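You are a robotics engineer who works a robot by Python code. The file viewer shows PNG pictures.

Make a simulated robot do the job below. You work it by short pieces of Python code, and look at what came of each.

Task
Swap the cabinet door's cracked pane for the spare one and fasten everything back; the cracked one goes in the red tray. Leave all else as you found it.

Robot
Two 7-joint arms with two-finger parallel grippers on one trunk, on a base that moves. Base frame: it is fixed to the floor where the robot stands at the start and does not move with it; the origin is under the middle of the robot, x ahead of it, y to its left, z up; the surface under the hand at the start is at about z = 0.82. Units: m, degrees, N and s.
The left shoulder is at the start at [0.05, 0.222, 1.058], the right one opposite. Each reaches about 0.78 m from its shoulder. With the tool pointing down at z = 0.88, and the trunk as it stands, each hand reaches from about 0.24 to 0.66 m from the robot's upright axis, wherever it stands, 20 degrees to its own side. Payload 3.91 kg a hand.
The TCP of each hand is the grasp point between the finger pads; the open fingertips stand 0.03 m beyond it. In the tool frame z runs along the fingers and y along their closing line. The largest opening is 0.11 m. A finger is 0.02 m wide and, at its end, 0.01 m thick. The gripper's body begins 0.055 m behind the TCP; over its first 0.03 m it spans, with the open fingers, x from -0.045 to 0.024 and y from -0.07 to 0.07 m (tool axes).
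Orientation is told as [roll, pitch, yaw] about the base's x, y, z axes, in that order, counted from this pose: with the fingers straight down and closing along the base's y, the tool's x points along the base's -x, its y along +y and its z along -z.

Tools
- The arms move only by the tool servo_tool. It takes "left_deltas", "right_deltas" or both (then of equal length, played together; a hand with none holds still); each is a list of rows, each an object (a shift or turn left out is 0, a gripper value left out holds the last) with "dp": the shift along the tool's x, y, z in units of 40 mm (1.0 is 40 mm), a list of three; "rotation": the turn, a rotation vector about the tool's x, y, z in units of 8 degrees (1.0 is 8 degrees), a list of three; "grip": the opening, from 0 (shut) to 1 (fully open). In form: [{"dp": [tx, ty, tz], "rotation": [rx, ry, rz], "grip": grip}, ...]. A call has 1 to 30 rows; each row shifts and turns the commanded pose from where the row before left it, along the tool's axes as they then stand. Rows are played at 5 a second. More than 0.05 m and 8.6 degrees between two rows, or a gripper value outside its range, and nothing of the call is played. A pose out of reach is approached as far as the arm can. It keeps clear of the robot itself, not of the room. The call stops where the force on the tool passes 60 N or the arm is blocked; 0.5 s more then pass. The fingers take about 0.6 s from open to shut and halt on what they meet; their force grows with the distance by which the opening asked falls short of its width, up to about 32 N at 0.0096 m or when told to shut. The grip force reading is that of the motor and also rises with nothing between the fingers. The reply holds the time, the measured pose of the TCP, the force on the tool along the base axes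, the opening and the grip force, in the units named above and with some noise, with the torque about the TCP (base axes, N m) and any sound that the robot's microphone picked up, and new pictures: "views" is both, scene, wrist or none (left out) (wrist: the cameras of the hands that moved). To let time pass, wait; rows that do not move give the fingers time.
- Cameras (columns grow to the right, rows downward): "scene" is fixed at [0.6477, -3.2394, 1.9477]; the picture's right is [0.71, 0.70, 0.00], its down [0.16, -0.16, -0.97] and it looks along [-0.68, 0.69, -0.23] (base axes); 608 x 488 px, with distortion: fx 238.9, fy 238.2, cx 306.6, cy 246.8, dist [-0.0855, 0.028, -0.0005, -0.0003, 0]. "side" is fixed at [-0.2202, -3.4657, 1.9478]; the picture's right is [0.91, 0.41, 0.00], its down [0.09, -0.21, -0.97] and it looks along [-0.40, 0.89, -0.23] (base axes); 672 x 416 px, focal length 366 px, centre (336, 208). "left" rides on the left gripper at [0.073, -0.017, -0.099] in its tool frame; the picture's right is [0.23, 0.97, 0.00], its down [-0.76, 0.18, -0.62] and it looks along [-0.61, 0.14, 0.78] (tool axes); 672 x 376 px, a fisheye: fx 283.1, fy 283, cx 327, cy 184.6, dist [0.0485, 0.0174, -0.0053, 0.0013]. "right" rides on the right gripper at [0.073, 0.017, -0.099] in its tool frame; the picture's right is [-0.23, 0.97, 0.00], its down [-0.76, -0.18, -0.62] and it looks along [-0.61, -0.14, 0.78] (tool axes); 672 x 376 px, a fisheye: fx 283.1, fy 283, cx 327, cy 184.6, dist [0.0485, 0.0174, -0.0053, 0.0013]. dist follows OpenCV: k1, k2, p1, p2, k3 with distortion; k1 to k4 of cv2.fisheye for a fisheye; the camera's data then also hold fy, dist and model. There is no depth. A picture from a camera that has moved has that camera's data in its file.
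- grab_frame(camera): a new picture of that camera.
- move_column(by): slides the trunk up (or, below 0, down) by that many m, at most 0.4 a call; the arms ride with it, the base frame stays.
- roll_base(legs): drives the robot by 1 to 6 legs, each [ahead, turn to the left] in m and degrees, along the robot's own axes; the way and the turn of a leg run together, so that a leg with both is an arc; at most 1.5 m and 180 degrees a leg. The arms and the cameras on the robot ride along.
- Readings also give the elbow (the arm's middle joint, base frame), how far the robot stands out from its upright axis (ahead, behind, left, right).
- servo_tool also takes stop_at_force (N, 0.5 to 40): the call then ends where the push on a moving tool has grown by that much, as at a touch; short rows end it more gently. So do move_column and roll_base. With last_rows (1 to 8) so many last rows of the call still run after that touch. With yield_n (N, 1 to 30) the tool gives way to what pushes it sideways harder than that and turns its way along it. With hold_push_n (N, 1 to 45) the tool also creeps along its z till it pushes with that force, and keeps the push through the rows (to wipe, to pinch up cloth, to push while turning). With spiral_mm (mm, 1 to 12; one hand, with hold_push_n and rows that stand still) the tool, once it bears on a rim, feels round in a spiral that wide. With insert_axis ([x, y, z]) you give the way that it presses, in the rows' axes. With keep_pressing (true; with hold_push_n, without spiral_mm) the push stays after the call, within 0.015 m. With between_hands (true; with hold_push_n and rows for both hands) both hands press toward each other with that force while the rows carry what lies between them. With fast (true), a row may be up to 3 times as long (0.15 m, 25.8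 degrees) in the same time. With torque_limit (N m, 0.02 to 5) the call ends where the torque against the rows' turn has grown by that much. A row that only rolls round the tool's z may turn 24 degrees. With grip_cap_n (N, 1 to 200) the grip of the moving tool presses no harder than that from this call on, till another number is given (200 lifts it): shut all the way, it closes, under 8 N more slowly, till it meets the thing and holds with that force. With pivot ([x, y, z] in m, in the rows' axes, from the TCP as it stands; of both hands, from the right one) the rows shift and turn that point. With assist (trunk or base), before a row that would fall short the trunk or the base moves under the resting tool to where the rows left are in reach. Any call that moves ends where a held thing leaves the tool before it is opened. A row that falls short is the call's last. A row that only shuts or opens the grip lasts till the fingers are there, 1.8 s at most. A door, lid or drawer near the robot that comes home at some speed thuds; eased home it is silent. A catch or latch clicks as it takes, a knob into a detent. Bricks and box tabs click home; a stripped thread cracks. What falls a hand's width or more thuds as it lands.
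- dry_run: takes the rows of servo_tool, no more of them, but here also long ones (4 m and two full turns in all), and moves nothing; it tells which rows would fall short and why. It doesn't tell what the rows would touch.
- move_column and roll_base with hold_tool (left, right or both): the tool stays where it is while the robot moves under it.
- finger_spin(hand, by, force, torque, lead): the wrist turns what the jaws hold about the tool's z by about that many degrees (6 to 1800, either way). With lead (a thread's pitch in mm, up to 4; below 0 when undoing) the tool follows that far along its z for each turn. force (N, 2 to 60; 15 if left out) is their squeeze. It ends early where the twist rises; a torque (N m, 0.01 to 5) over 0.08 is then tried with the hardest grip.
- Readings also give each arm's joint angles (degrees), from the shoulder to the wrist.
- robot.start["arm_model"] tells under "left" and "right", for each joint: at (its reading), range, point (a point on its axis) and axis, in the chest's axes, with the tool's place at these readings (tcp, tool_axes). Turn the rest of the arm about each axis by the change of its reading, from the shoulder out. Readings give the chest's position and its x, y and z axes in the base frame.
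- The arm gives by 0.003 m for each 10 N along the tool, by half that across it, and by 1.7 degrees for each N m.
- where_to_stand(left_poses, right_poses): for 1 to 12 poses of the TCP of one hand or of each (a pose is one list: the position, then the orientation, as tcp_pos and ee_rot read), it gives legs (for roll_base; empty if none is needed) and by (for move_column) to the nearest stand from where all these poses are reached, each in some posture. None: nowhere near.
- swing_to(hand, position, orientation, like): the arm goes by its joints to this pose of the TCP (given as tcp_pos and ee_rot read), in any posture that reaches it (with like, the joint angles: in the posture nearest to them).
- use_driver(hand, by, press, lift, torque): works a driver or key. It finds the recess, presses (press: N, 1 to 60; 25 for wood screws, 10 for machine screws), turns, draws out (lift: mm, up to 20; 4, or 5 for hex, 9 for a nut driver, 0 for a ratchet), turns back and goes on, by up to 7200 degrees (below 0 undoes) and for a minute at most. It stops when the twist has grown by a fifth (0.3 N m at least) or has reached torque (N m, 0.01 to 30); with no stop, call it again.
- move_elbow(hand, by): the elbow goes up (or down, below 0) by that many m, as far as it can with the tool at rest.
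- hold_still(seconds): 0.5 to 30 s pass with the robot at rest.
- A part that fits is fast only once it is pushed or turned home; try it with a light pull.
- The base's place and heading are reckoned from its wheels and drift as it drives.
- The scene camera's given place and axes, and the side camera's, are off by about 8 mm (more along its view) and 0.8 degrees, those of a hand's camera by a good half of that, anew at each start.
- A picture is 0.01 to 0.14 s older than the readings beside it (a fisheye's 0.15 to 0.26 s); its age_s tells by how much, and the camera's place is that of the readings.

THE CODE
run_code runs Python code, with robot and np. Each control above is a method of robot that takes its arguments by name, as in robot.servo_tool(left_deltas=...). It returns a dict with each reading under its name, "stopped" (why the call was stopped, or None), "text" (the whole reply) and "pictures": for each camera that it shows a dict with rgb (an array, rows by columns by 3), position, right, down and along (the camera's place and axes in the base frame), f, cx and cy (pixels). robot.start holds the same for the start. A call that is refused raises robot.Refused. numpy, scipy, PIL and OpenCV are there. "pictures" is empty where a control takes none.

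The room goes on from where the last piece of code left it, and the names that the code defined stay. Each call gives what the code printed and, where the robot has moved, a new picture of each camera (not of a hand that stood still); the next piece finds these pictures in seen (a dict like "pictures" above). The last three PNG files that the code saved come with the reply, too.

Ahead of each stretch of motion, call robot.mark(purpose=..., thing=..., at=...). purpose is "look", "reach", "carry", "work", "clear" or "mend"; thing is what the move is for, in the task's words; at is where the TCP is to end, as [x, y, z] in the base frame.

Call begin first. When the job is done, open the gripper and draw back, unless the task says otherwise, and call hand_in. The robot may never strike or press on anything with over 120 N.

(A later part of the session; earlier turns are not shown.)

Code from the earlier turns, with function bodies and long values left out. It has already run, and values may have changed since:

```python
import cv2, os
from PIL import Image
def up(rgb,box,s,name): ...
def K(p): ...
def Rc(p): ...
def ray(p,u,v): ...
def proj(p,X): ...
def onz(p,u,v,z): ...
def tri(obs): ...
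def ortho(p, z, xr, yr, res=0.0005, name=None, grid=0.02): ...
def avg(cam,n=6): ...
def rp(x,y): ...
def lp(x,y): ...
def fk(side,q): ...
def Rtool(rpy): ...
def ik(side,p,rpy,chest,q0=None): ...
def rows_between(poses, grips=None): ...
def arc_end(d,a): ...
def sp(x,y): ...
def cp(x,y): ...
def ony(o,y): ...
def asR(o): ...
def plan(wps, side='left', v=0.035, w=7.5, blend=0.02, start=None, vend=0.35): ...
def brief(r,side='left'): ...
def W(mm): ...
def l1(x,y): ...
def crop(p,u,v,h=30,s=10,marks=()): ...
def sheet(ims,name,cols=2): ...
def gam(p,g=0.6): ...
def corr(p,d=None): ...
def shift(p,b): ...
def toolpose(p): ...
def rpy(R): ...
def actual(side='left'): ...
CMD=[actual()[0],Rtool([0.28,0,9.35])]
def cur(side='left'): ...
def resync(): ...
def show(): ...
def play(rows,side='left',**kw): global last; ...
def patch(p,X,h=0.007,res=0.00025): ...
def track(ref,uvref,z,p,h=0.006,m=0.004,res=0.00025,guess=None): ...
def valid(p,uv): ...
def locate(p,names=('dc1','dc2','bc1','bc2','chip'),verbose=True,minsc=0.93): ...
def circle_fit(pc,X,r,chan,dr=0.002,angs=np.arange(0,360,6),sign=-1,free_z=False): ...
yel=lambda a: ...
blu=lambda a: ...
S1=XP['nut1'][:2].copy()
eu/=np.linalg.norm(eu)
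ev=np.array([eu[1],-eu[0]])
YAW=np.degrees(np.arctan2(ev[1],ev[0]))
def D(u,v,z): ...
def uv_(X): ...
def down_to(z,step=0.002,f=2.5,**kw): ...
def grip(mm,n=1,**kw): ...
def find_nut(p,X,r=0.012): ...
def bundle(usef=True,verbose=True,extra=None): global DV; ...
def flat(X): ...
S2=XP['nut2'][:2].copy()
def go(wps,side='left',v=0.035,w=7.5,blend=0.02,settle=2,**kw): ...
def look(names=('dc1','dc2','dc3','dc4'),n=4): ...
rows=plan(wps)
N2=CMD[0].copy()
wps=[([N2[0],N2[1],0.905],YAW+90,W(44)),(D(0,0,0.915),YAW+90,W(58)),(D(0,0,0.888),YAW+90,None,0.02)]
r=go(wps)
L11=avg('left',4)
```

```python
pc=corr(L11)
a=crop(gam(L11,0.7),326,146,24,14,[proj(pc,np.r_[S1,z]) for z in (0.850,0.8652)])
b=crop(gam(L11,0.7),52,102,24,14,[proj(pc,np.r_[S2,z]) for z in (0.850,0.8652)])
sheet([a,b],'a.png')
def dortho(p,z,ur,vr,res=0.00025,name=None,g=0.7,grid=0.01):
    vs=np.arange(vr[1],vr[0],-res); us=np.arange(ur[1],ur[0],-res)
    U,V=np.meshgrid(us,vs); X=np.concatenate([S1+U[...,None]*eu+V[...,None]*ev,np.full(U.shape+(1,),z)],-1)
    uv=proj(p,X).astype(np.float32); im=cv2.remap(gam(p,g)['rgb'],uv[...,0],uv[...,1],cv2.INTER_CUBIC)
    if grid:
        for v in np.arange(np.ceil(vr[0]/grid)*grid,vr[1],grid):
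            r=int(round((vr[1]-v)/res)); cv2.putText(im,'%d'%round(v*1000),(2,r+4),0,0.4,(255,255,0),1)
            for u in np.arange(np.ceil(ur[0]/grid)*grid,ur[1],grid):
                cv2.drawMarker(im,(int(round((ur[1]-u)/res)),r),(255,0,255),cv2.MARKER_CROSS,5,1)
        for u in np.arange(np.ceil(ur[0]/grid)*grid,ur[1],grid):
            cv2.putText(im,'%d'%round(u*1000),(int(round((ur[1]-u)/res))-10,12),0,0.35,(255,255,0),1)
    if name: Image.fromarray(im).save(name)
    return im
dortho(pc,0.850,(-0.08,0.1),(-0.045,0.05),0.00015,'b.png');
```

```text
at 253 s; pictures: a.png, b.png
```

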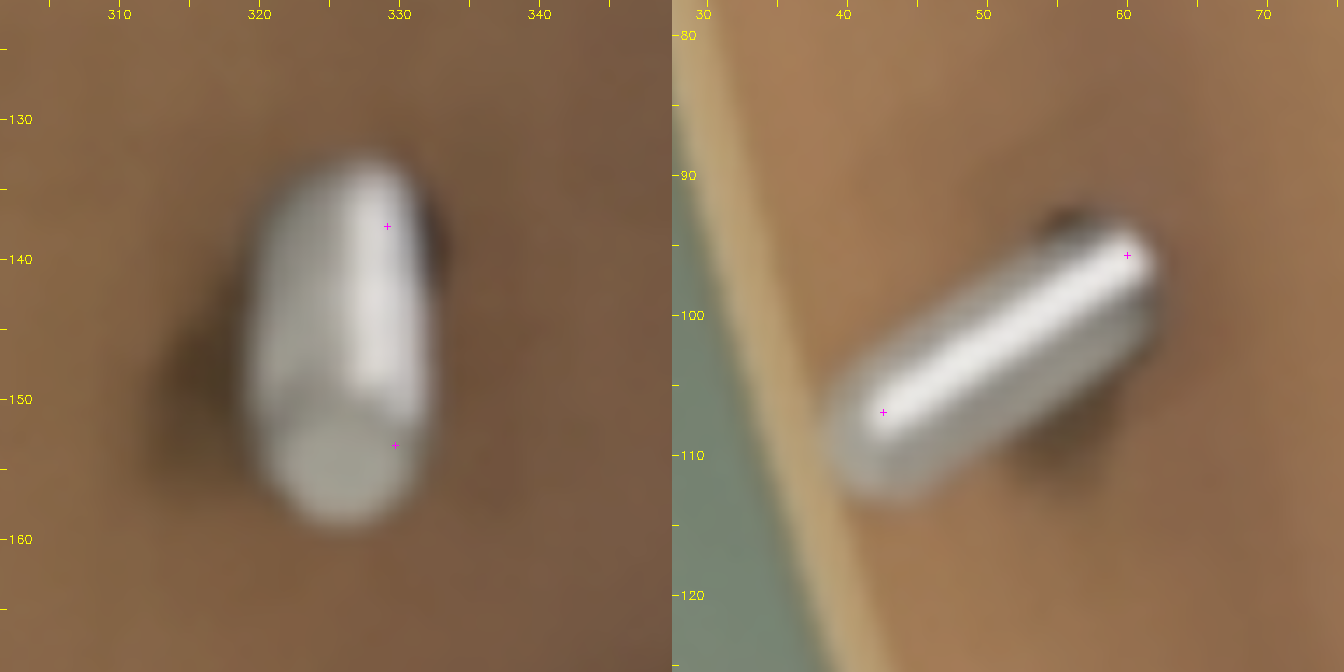

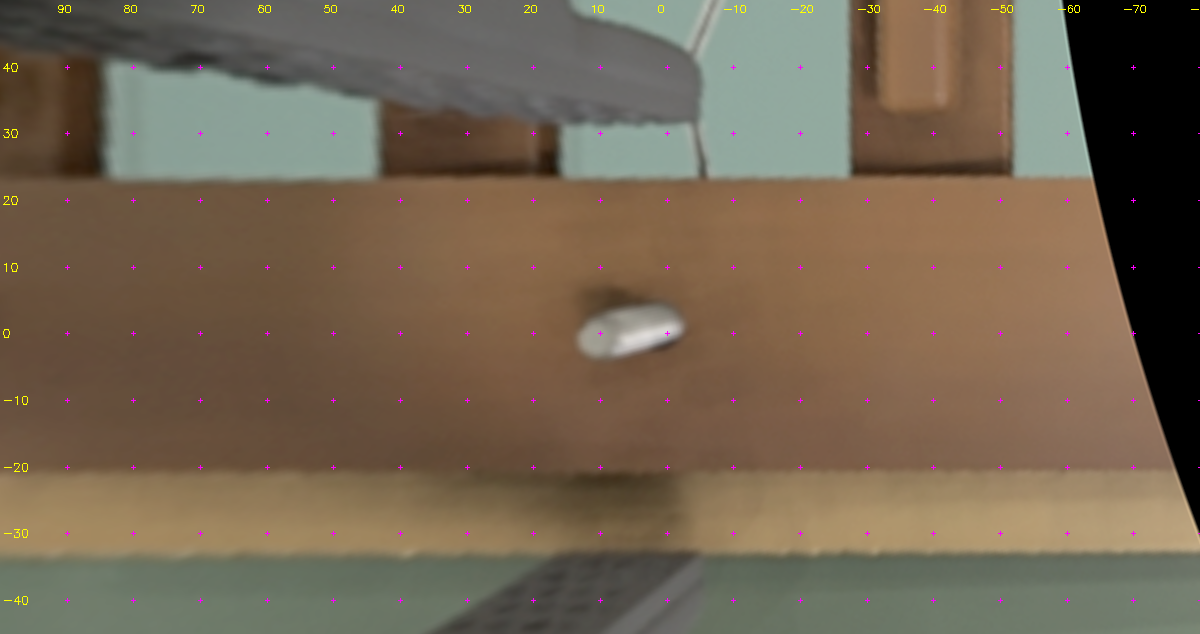

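```python
CMD[0]=D(0.0001,-0.0009,0.888)
r=go([(D(0,0,0.8728),YAW+90-0.1,W(54),0.008)],settle=0)
r=grip(0,2)
B1=avg('left',4); up(B1['rgb'],(200,60,460,260),5,'b.png'); B1pose=[CMD[0].copy(),CMD[1].copy()]
```

```text
t 253.6 stop: None | pos [0.4538, 0.4032, 0.8725] rot [0.1, -0.3, 99.6] F [0.8, 0.2, 0.0] T [-0.01, -0.03, 0.02] w 0.055 g 0.0 q [85.5, 113.0, -85.3, 121.0, 91.7, -89.8, 120.9]
   >> left joints allow a turn about the tool's z of: [290.0, -50.0]
   actual [0.4524 0.4041 0.8732] [ 6.000e-02 -1.500e-01  9.961e+01] cmd [0.4518 0.4037 0.8728] [ 0.    0.   99.26]
t 254.6 stop: None | pos [0.4542, 0.4029, 0.8725] rot [0.0, -0.3, 99.6] F [-0.2, -0.2, 0.2] T [0.01, 0.0, 0.0] w 0.0436 g 32.4 q [85.5, 112.9, -85.2, 121.0, 91.7, -89.7, 121.0]
   >> left_mean force: [0.03, 0.09, 0.32]
   >> right_mean force: [0.01, 0.0, -0.02]
   >> left joints allow a turn about the tool's z of: [290.0, -50.0]
   actual [0.4528 0.4037 0.8733] [-3.000e-02 -1.500e-01  9.959e+01] cmd [0.4518 0.4037 0.8728] [ 0.    0.   99.26]
at 255 s; pictures: scene, left, side, b.png
```

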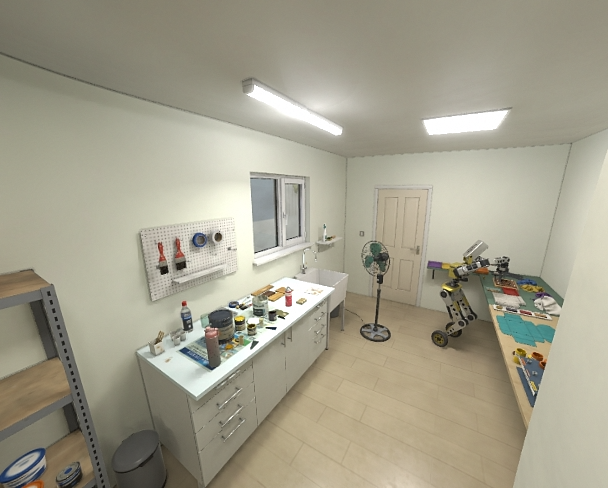

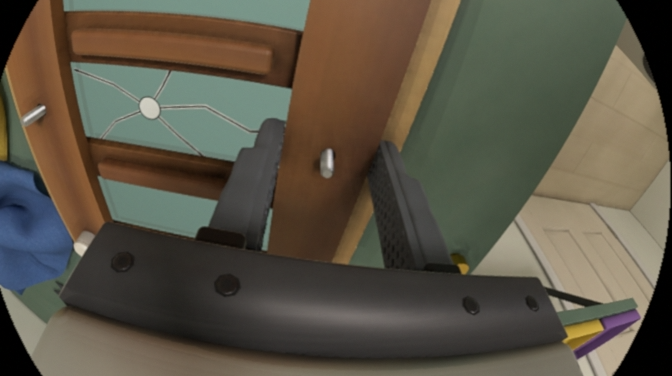

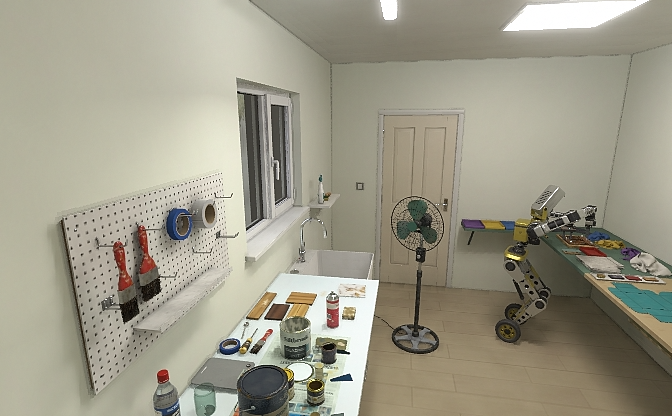

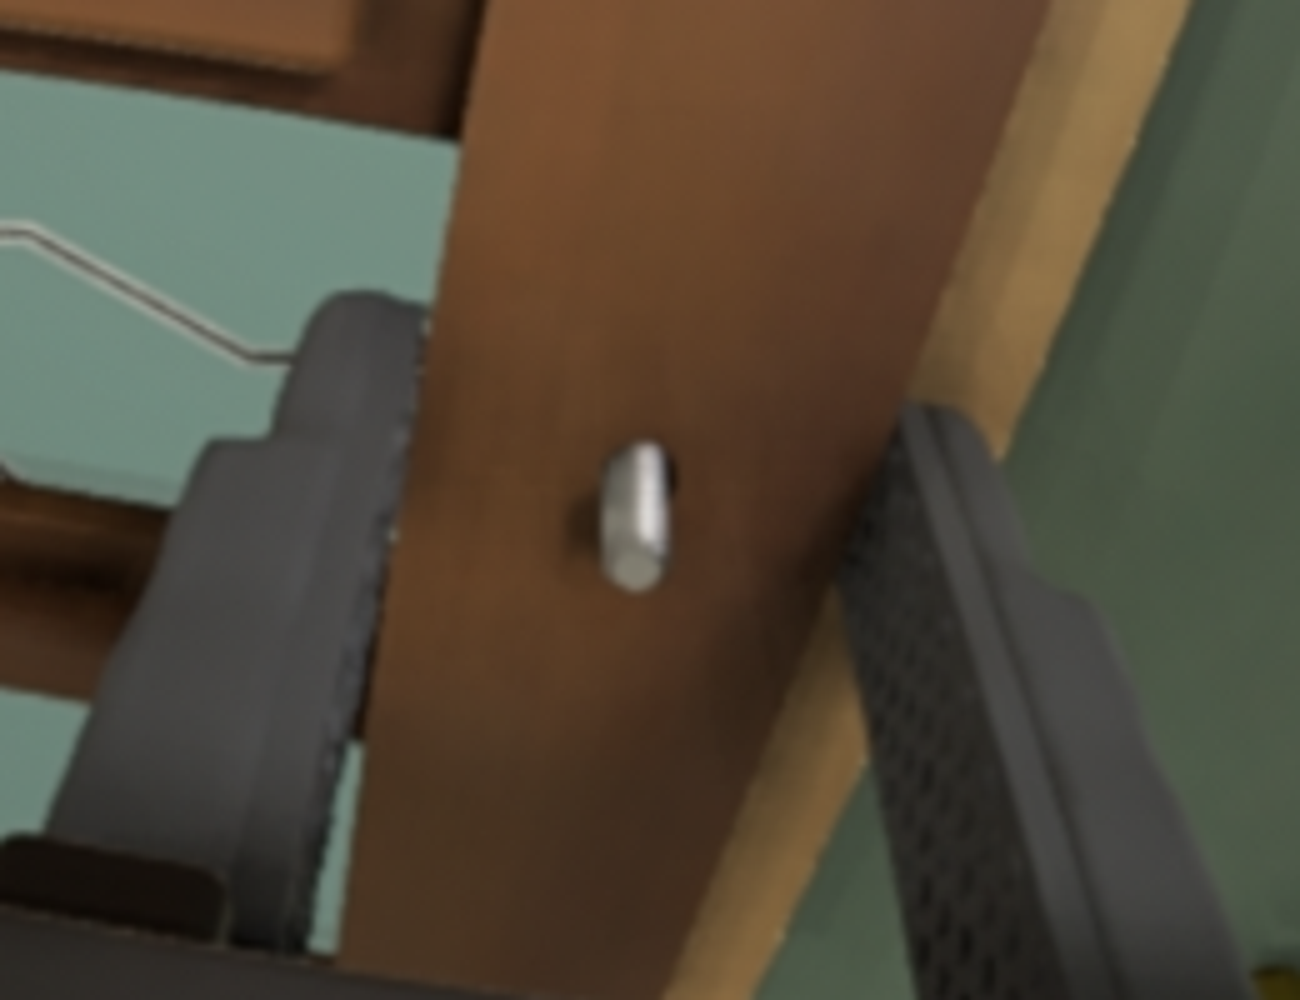

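```python
PB1=D(0,-0.088,0)
robot.mark(purpose='carry',thing="the near clamp bar",at=[PB1[0],PB1[1],0.852])
r=go([(D(0,0,0.901),YAW+90-0.1,None,0.005)],stop_at_force=8)
B1u=avg('left',4); up(B1u['rgb'],(0,0,672,376),2,'a.png')
Sv=avg('side',4); up(Sv['rgb'],(540,205,630,265),12,'b.png')
```

```text
t 255.9 stop: stopped in row 4 (left hand): the force on the tool changed by as much as was asked; the commanded pose now lies on the row's line, as far along as the tool got | pos [0.4552, 0.4044, 0.8775] rot [0.0, -0.3, 99.6] F [-1.1, 0.3, -0.4] T [-0.01, 0.03, 0.02] w 0.0436 g 32.2 q [85.3, 112.9, -83.9, 120.8, 92.3, -90.6, 120.9]
   >> left joints allow a turn about the tool's z of: [290.0, -50.0]
   >> heard: pop, pop
   >> stopped in row 4 (left hand): the force on the tool changed by as much as was asked; the commanded pose now lies on the row's line, as far along as the tool got
   actual [0.4536 0.4037 0.879 ] [ 0.14 -0.13 99.66] cmd [0.4536 0.4037 0.879 ] [ 0.14 -0.13 99.66]
at 256 s; pictures: scene, left, side, a.png, b.png
```

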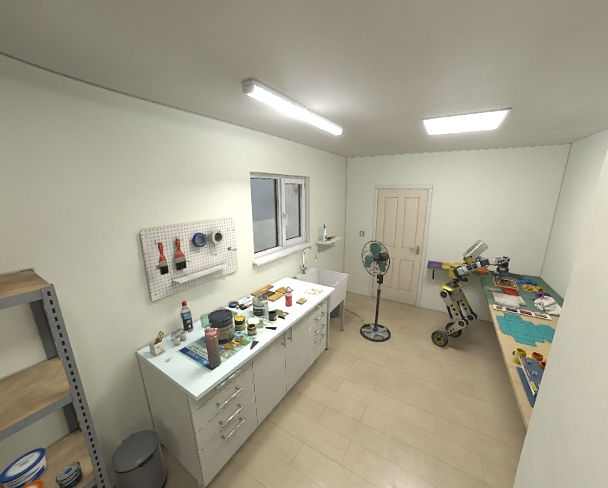

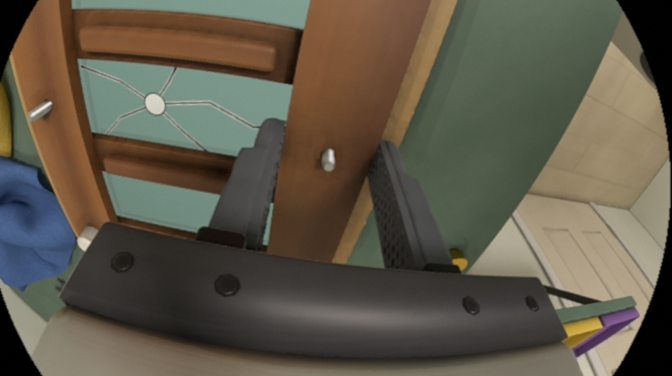

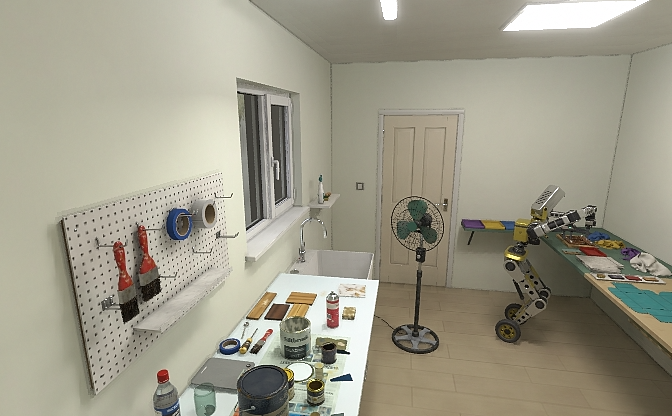

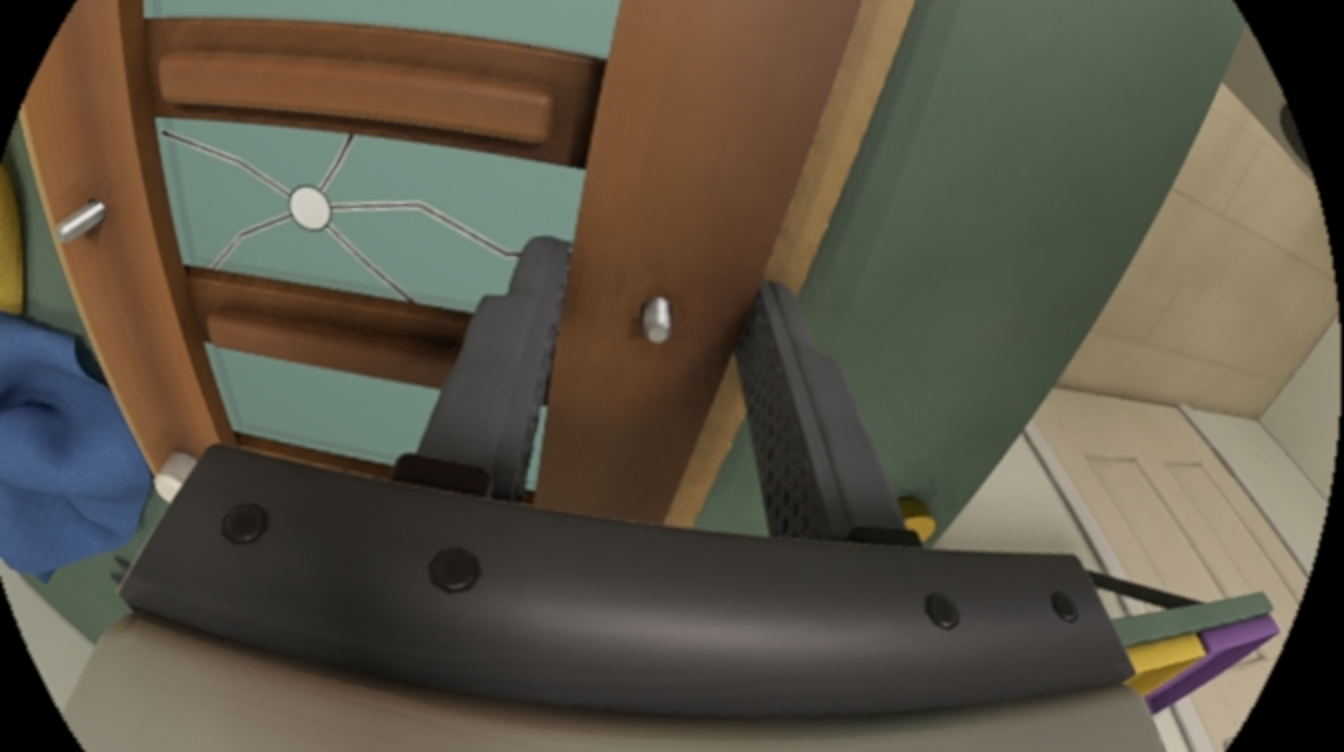

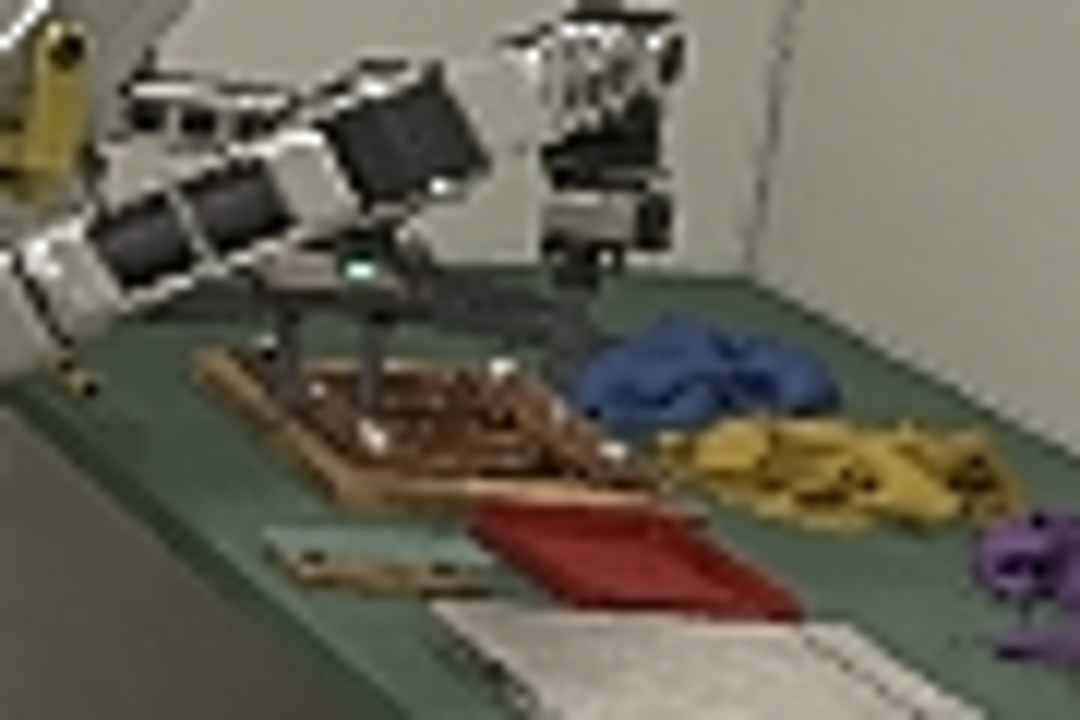

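```python
CMD[0]=D(0,0.0005,0.878); CMD[1]=Rtool([0,0,YAW+90-0.1])
r=go([(D(0,0,0.912),YAW+90-0.1,None,0.005)],stop_at_force=6)
B1u=avg('left',4); up(B1u['rgb'],(0,0,672,376),2,'a.png')
Sv=avg('side',8); up(Sv['rgb'],(545,220,605,260),18,'b.png')
Rv=avg('right',4); up(Rv['rgb'],(480,0,672,140),6,'c.png')
```

```text
t 258.1 stop: None | pos [0.4523, 0.4034, 0.9126] rot [0.0, -0.3, 99.6] F [-0.3, -0.7, -0.7] T [-0.01, -0.02, -0.01] w 0.0436 g 31.4 q [86.4, 112.4, -77.7, 120.3, 95.7, -97.1, 121.2]
   >> left_mean force: [0.25, -0.27, -0.91]
   >> right_mean force: [-0.17, 0.32, -0.34]
   >> left joints allow a turn about the tool's z of: [290.0, -50.0]
   actual [0.4528 0.4028 0.913 ] [ 9.000e-02 -1.000e-01  9.958e+01] cmd [0.4518 0.4037 0.912 ] [ 0.    0.   99.26]
at 258 s; pictures: scene, left, side, a.png, b.png, c.png
```

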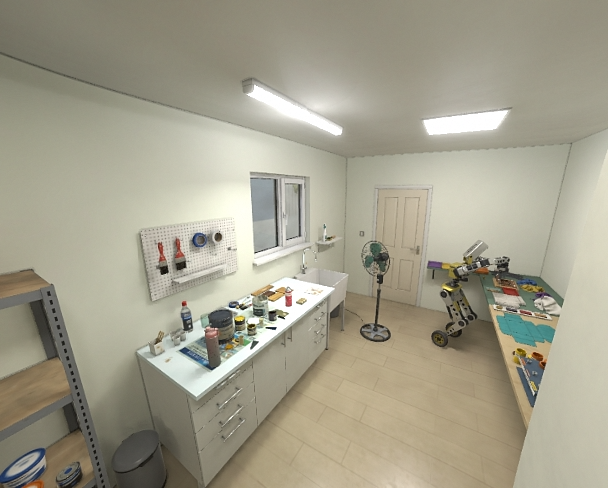

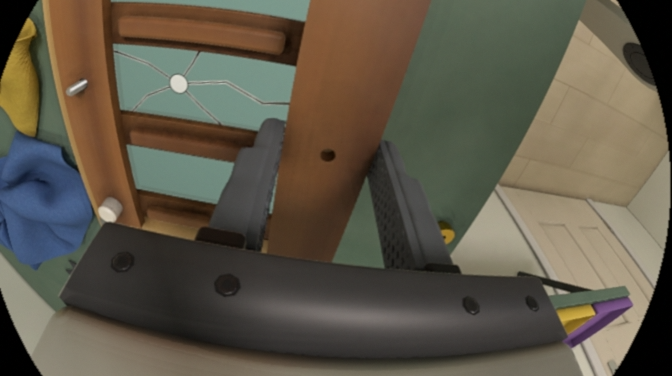

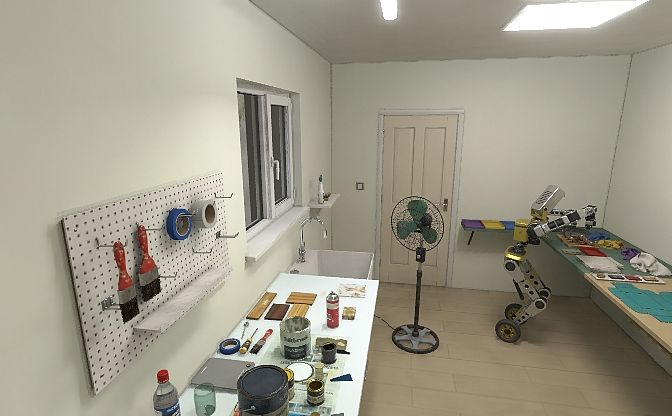

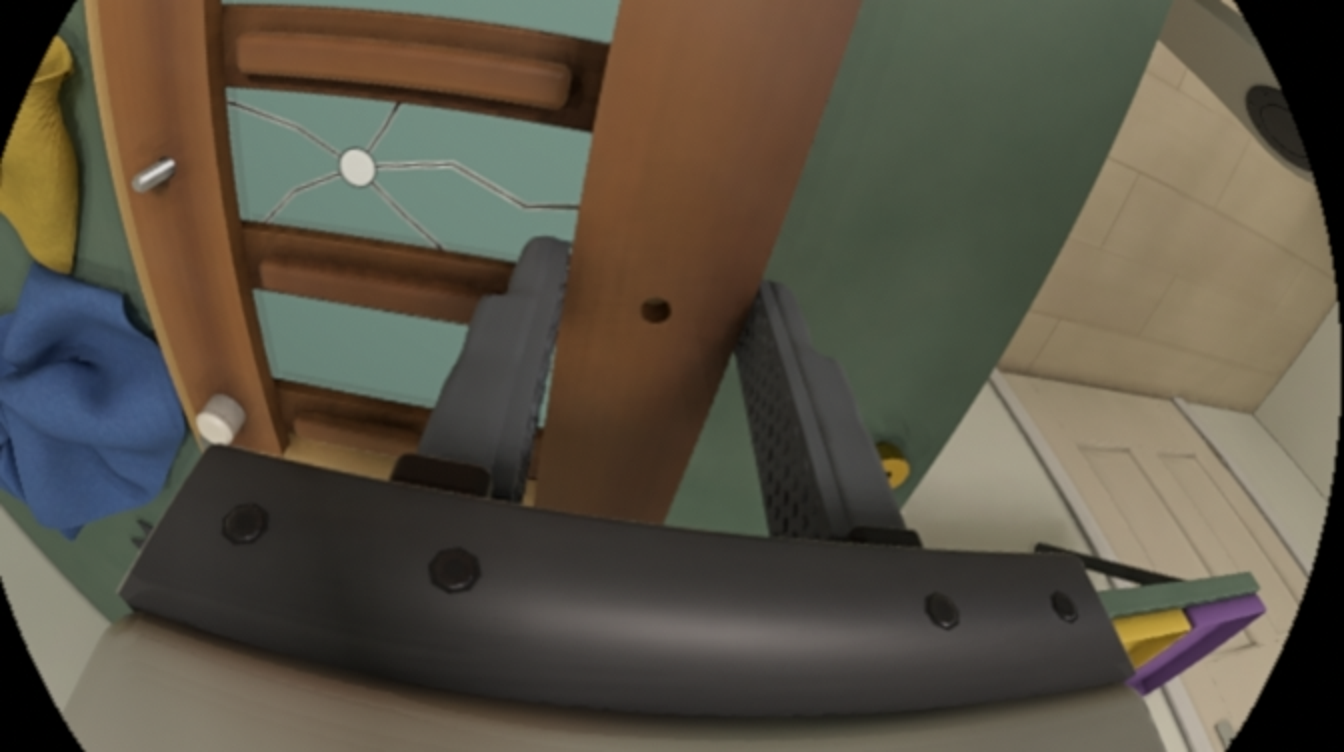

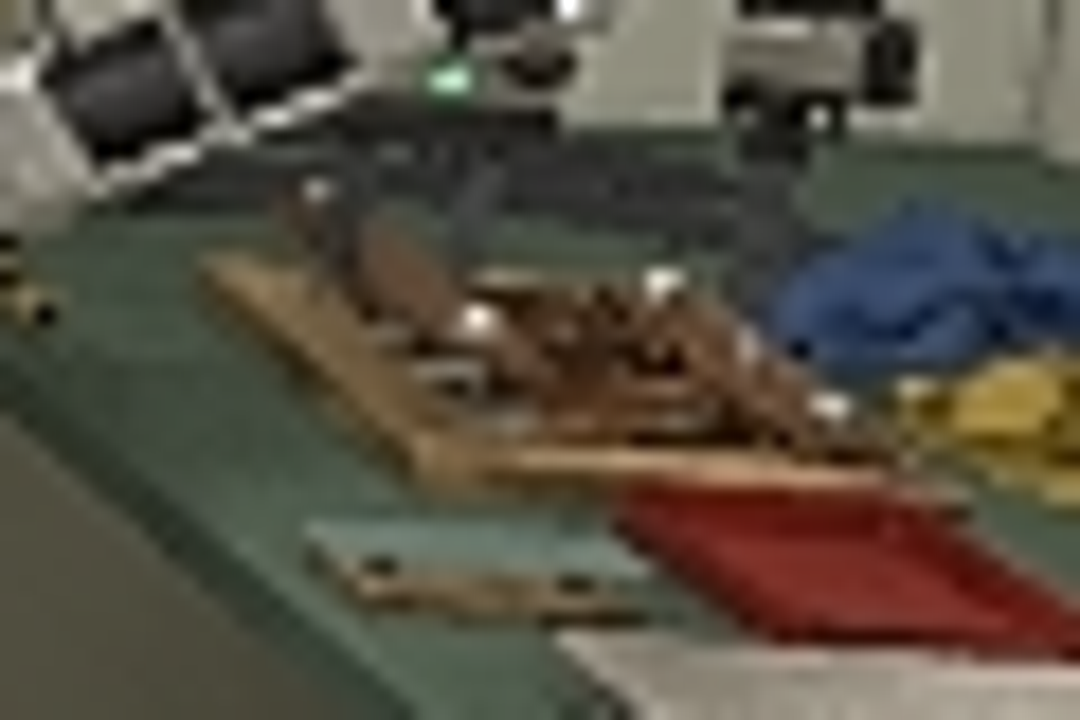

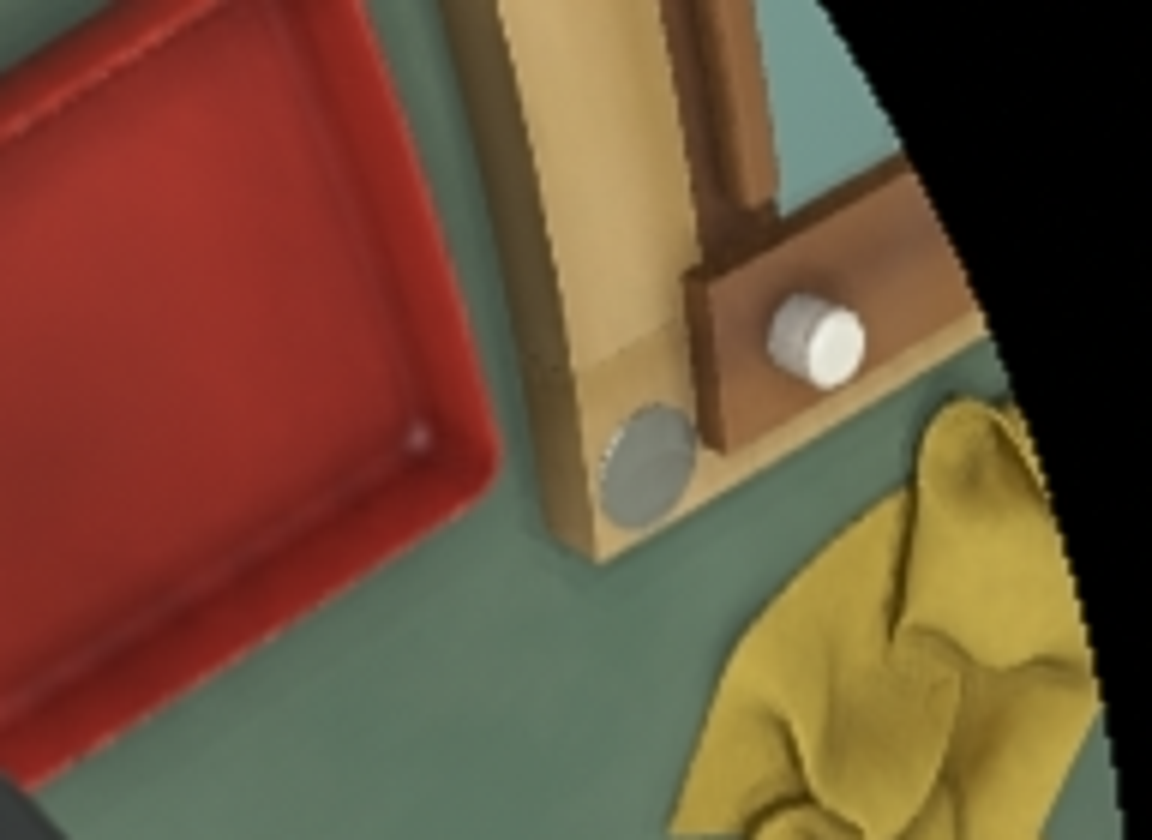

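```python
r=go([(D(0,-0.088,0.912),YAW+90),(D(0,-0.088,0.885),YAW+90,None,0.015)],v=0.03)
L12=avg('left',4); up(L12['rgb'],(0,0,672,376),2,'a.png')
dortho(corr(L12),0.8413,(-0.14,0.18),(-0.06,0.12),0.00025,'b.png');
Sv=avg('side',8); up(Sv['rgb'],(535,220,595,260),18,'c.png')
```

```text
t 259.8 stop: None | pos [0.3667, 0.3897, 0.8861] rot [0.1, -0.3, 99.6] F [-0.2, -0.3, -0.9] T [-0.01, 0.01, 0.01] w 0.0436 g 32.5 q [88.3, 130.7, -84.0, 136.9, 94.1, -92.5, 119.1]
   >> left_mean force: [0.25, -0.58, -1.01]
   >> right_mean force: [0.21, -0.35, 0.24]
   >> left joints allow a turn about the tool's z of: [290.0, -50.0]
   actual [0.3648 0.3895 0.887 ] [ 9.000e-02 -1.400e-01  9.955e+01] cmd [0.3649 0.3894 0.885 ] [ 0.    0.   99.36]
at 260 s; pictures: scene, left, side, a.png, b.png, c.png
```

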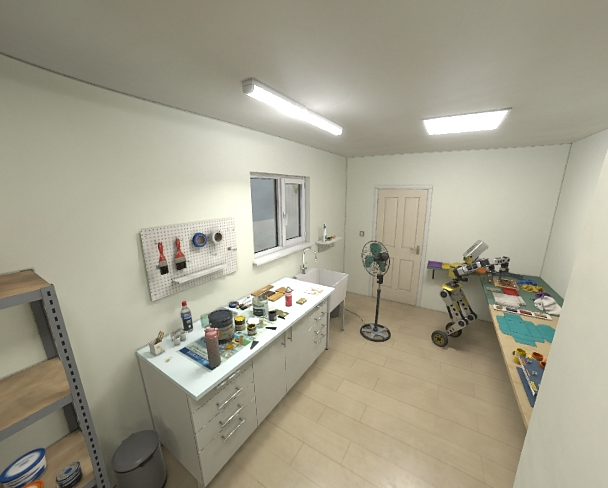

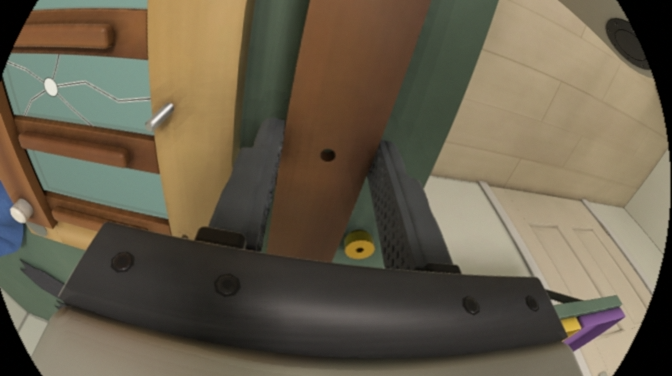

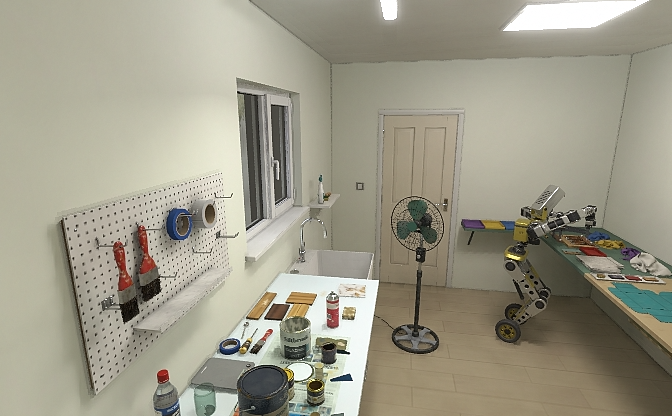

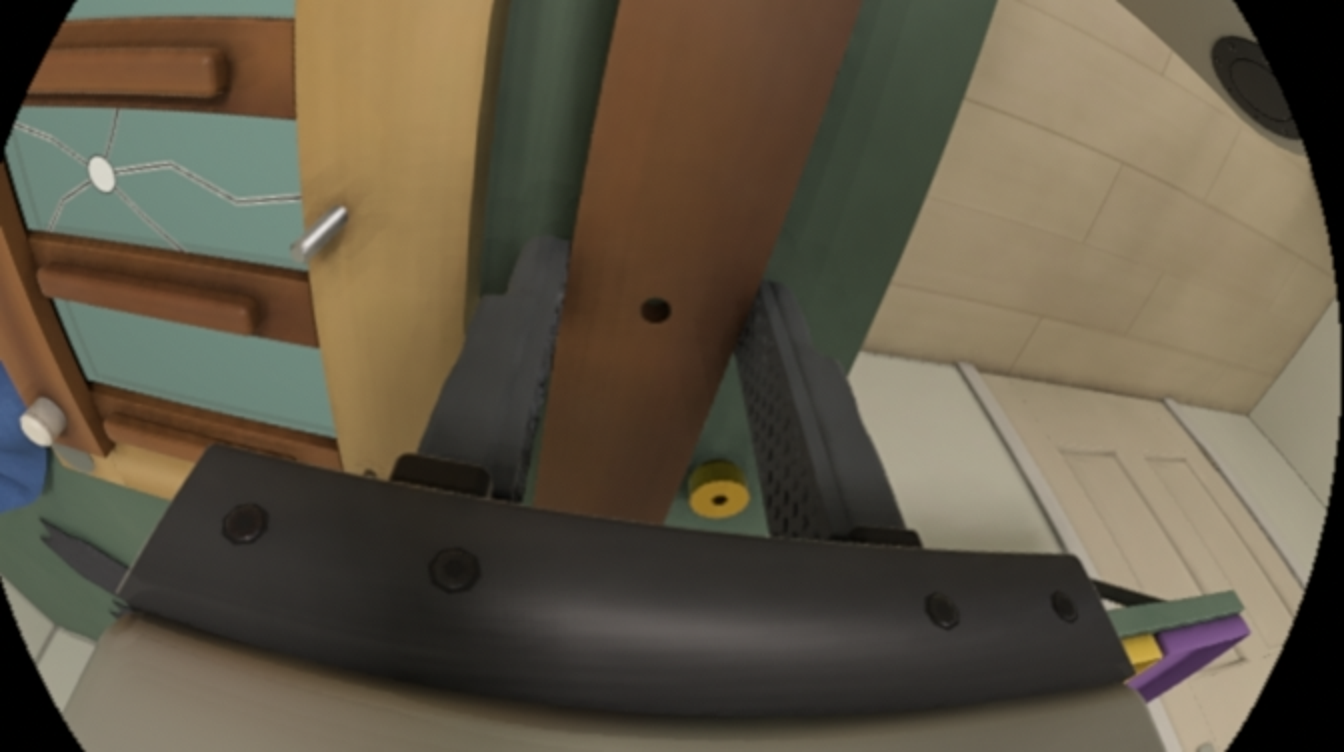

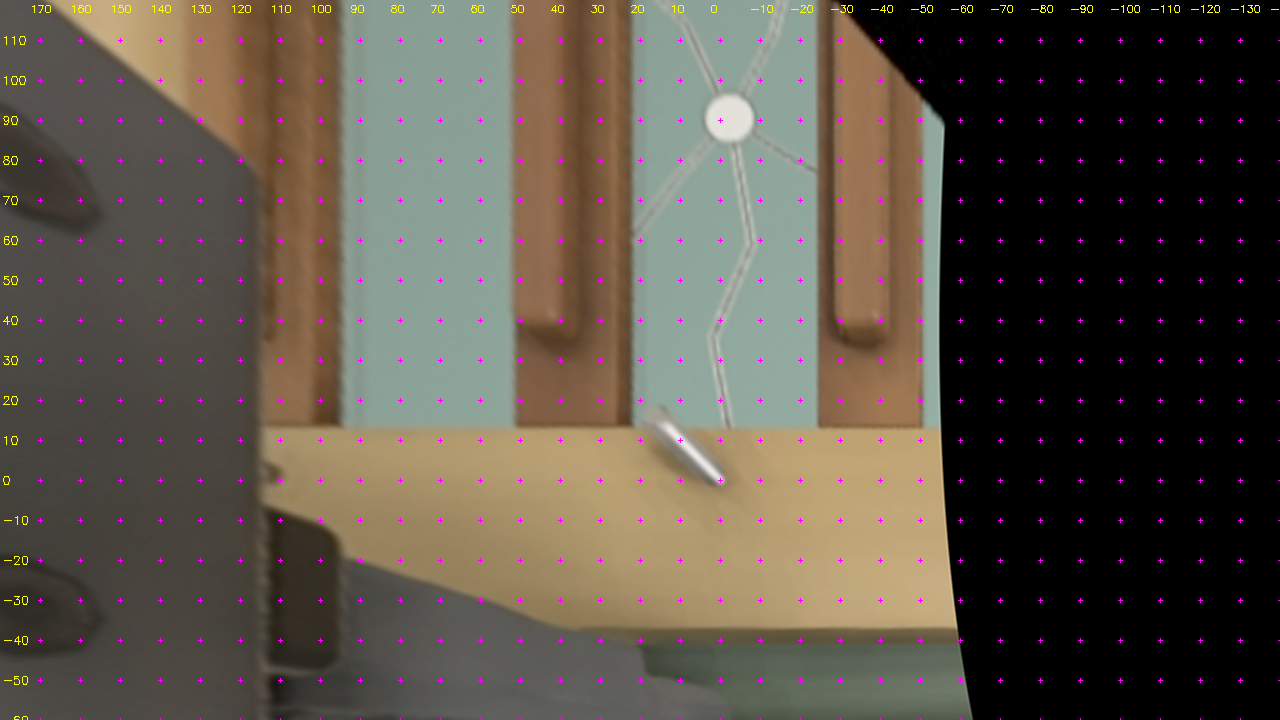

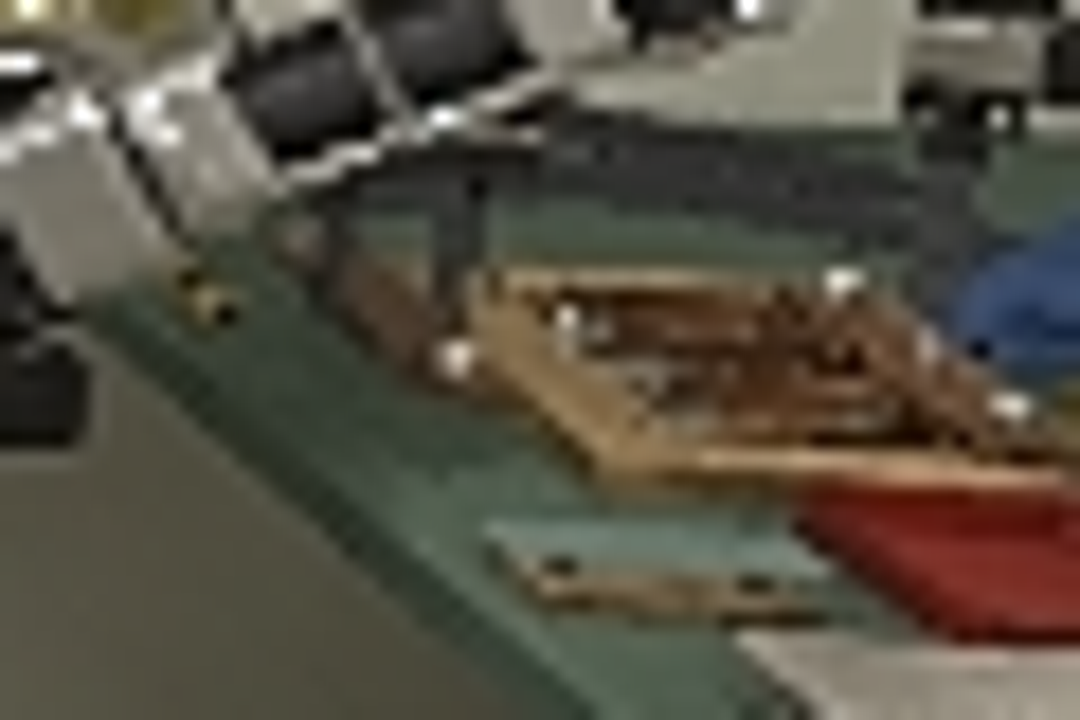

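```python
CMD[0][2]=0.8858
r=go([(D(0,-0.088,0.874),YAW+90,None,0.01)],settle=0)
r=down_to(0.848,step=0.002)
print(CMD[0])
L13=avg('left',4)
Sv=avg('side',8); up(Sv['rgb'],(535,220,595,260),18,'c.png')
```

```text
t 260.7 stop: None | pos [0.3662, 0.3886, 0.873] rot [0.0, -0.3, 99.6] F [0.1, -0.5, -0.6] T [-0.02, -0.01, 0.02] w 0.0436 g 32.1 q [88.5, 130.8, -86.5, 137.0, 92.3, -91.0, 119.1]
   >> left joints allow a turn about the tool's z of: [290.0, -50.0]
   actual [0.3649 0.3868 0.8751] [ 6.000e-02 -1.400e-01  9.949e+01] cmd [0.3649 0.3894 0.874 ] [ 0.    0.   99.36]
t 263.9 stop: stopped in row 13 (left hand): the force on the tool changed by as much as was asked; the commanded pose now lies on the row's line, as far along as the tool got | pos [0.3667, 0.3904, 0.8522] rot [0.0, -0.3, 99.6] F [-0.2, 0.2, 0.0] T [0.01, -0.06, 0.0] w 0.0436 g 32.3 q [87.2, 130.7, -91.2, 136.9, 88.6, -86.5, 118.9]
   >> left joints allow a turn about the tool's z of: [290.0, -50.0]
   >> stopped in row 13 (left hand): the force on the tool changed by as much as was asked; the commanded pose now lies on the row's line, as far along as the tool got
   actual [0.3658 0.3901 0.8534] [ 9.000e-02 -1.800e-01  9.962e+01] cmd [0.3658 0.3901 0.8534] [ 9.000e-02 -1.800e-01  9.962e+01]
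[0.36494653 0.38941021 0.85278588]
at 264 s; pictures: scene, left, side, c.png
```

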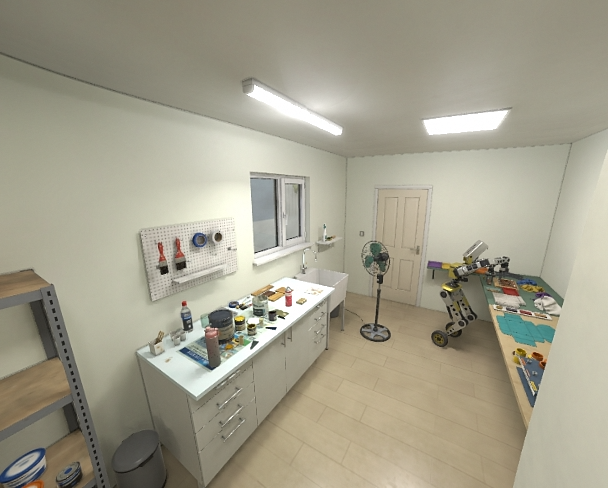

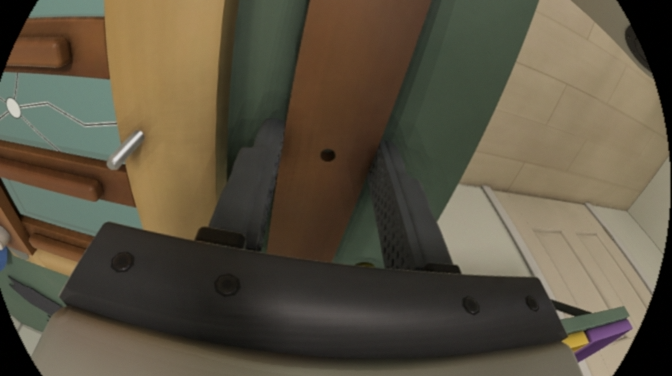

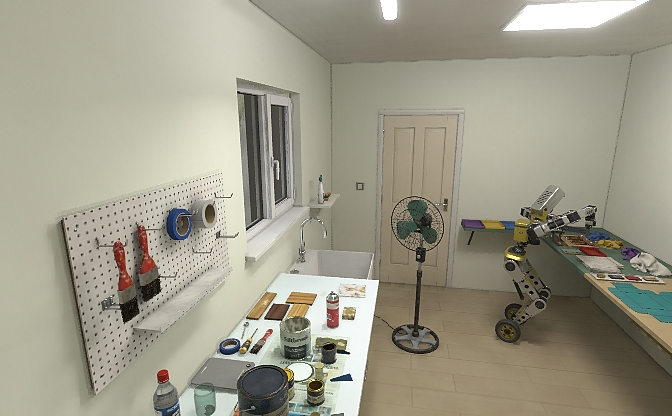

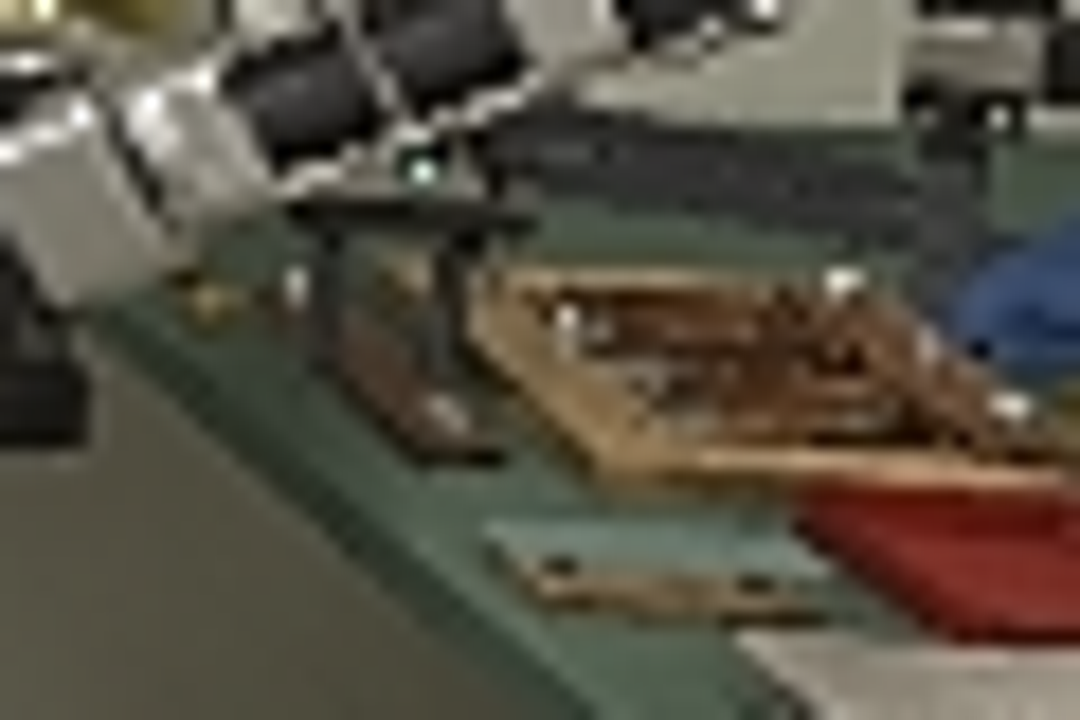

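```python
PB1=CMD[0].copy()
robot.mark(purpose='clear',thing="the near clamp bar",at=PB1.tolist())
grip(54)
robot.mark(purpose='reach',thing="the far clamp bar",at=[S2[0],S2[1],0.873])
r=go([(D(0,-0.088,0.905),YAW+90),(D(0,-0.02,0.94),YAW+90)])
L14=avg('left',6); up(L14['rgb'],(0,0,672,376),2,'a.png')
up(gam(L14,0.8)['rgb'],(240,130,520,280),5,'b.png')
```

```text
t 264.4 stop: None | pos [0.3666, 0.3904, 0.8522] rot [0.0, -0.3, 99.6] F [0.1, 1.1, -0.5] T [0.05, 0.02, 0.03] w 0.0536 g 0.1 q [87.2, 130.8, -91.2, 136.9, 88.6, -86.5, 119.0]
   >> left_mean force: [0.15, 0.39, -0.19]
   >> right_mean force: [0.15, 0.03, -0.2]
   >> left joints allow a turn about the tool's z of: [290.0, -50.0]
   actual [0.3657 0.3901 0.8533] [ 9.000e-02 -1.900e-01  9.962e+01] cmd [0.3649 0.3894 0.8528] [ 0.    0.   99.36]
t 266.1 stop: None | pos [0.4313, 0.4, 0.9405] rot [0.0, -0.3, 99.6] F [-0.3, -0.4, -0.2] T [0.01, -0.01, -0.01] w 0.0536 g 0.0 q [85.7, 115.4, -70.5, 122.9, 100.1, -102.2, 121.7]
   >> left_mean force: [0.09, -0.12, -0.14]
   >> right_mean force: [-0.17, -0.15, -0.06]
   >> left joints allow a turn about the tool's z of: [290.0, -50.0]
   actual [0.4305 0.3997 0.9406] [ 0.11 -0.15 99.6 ] cmd [0.432  0.4005 0.94  ] [ 0.    0.   99.36]
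at 266 s; pictures: scene, left, side, a.png, b.png
```

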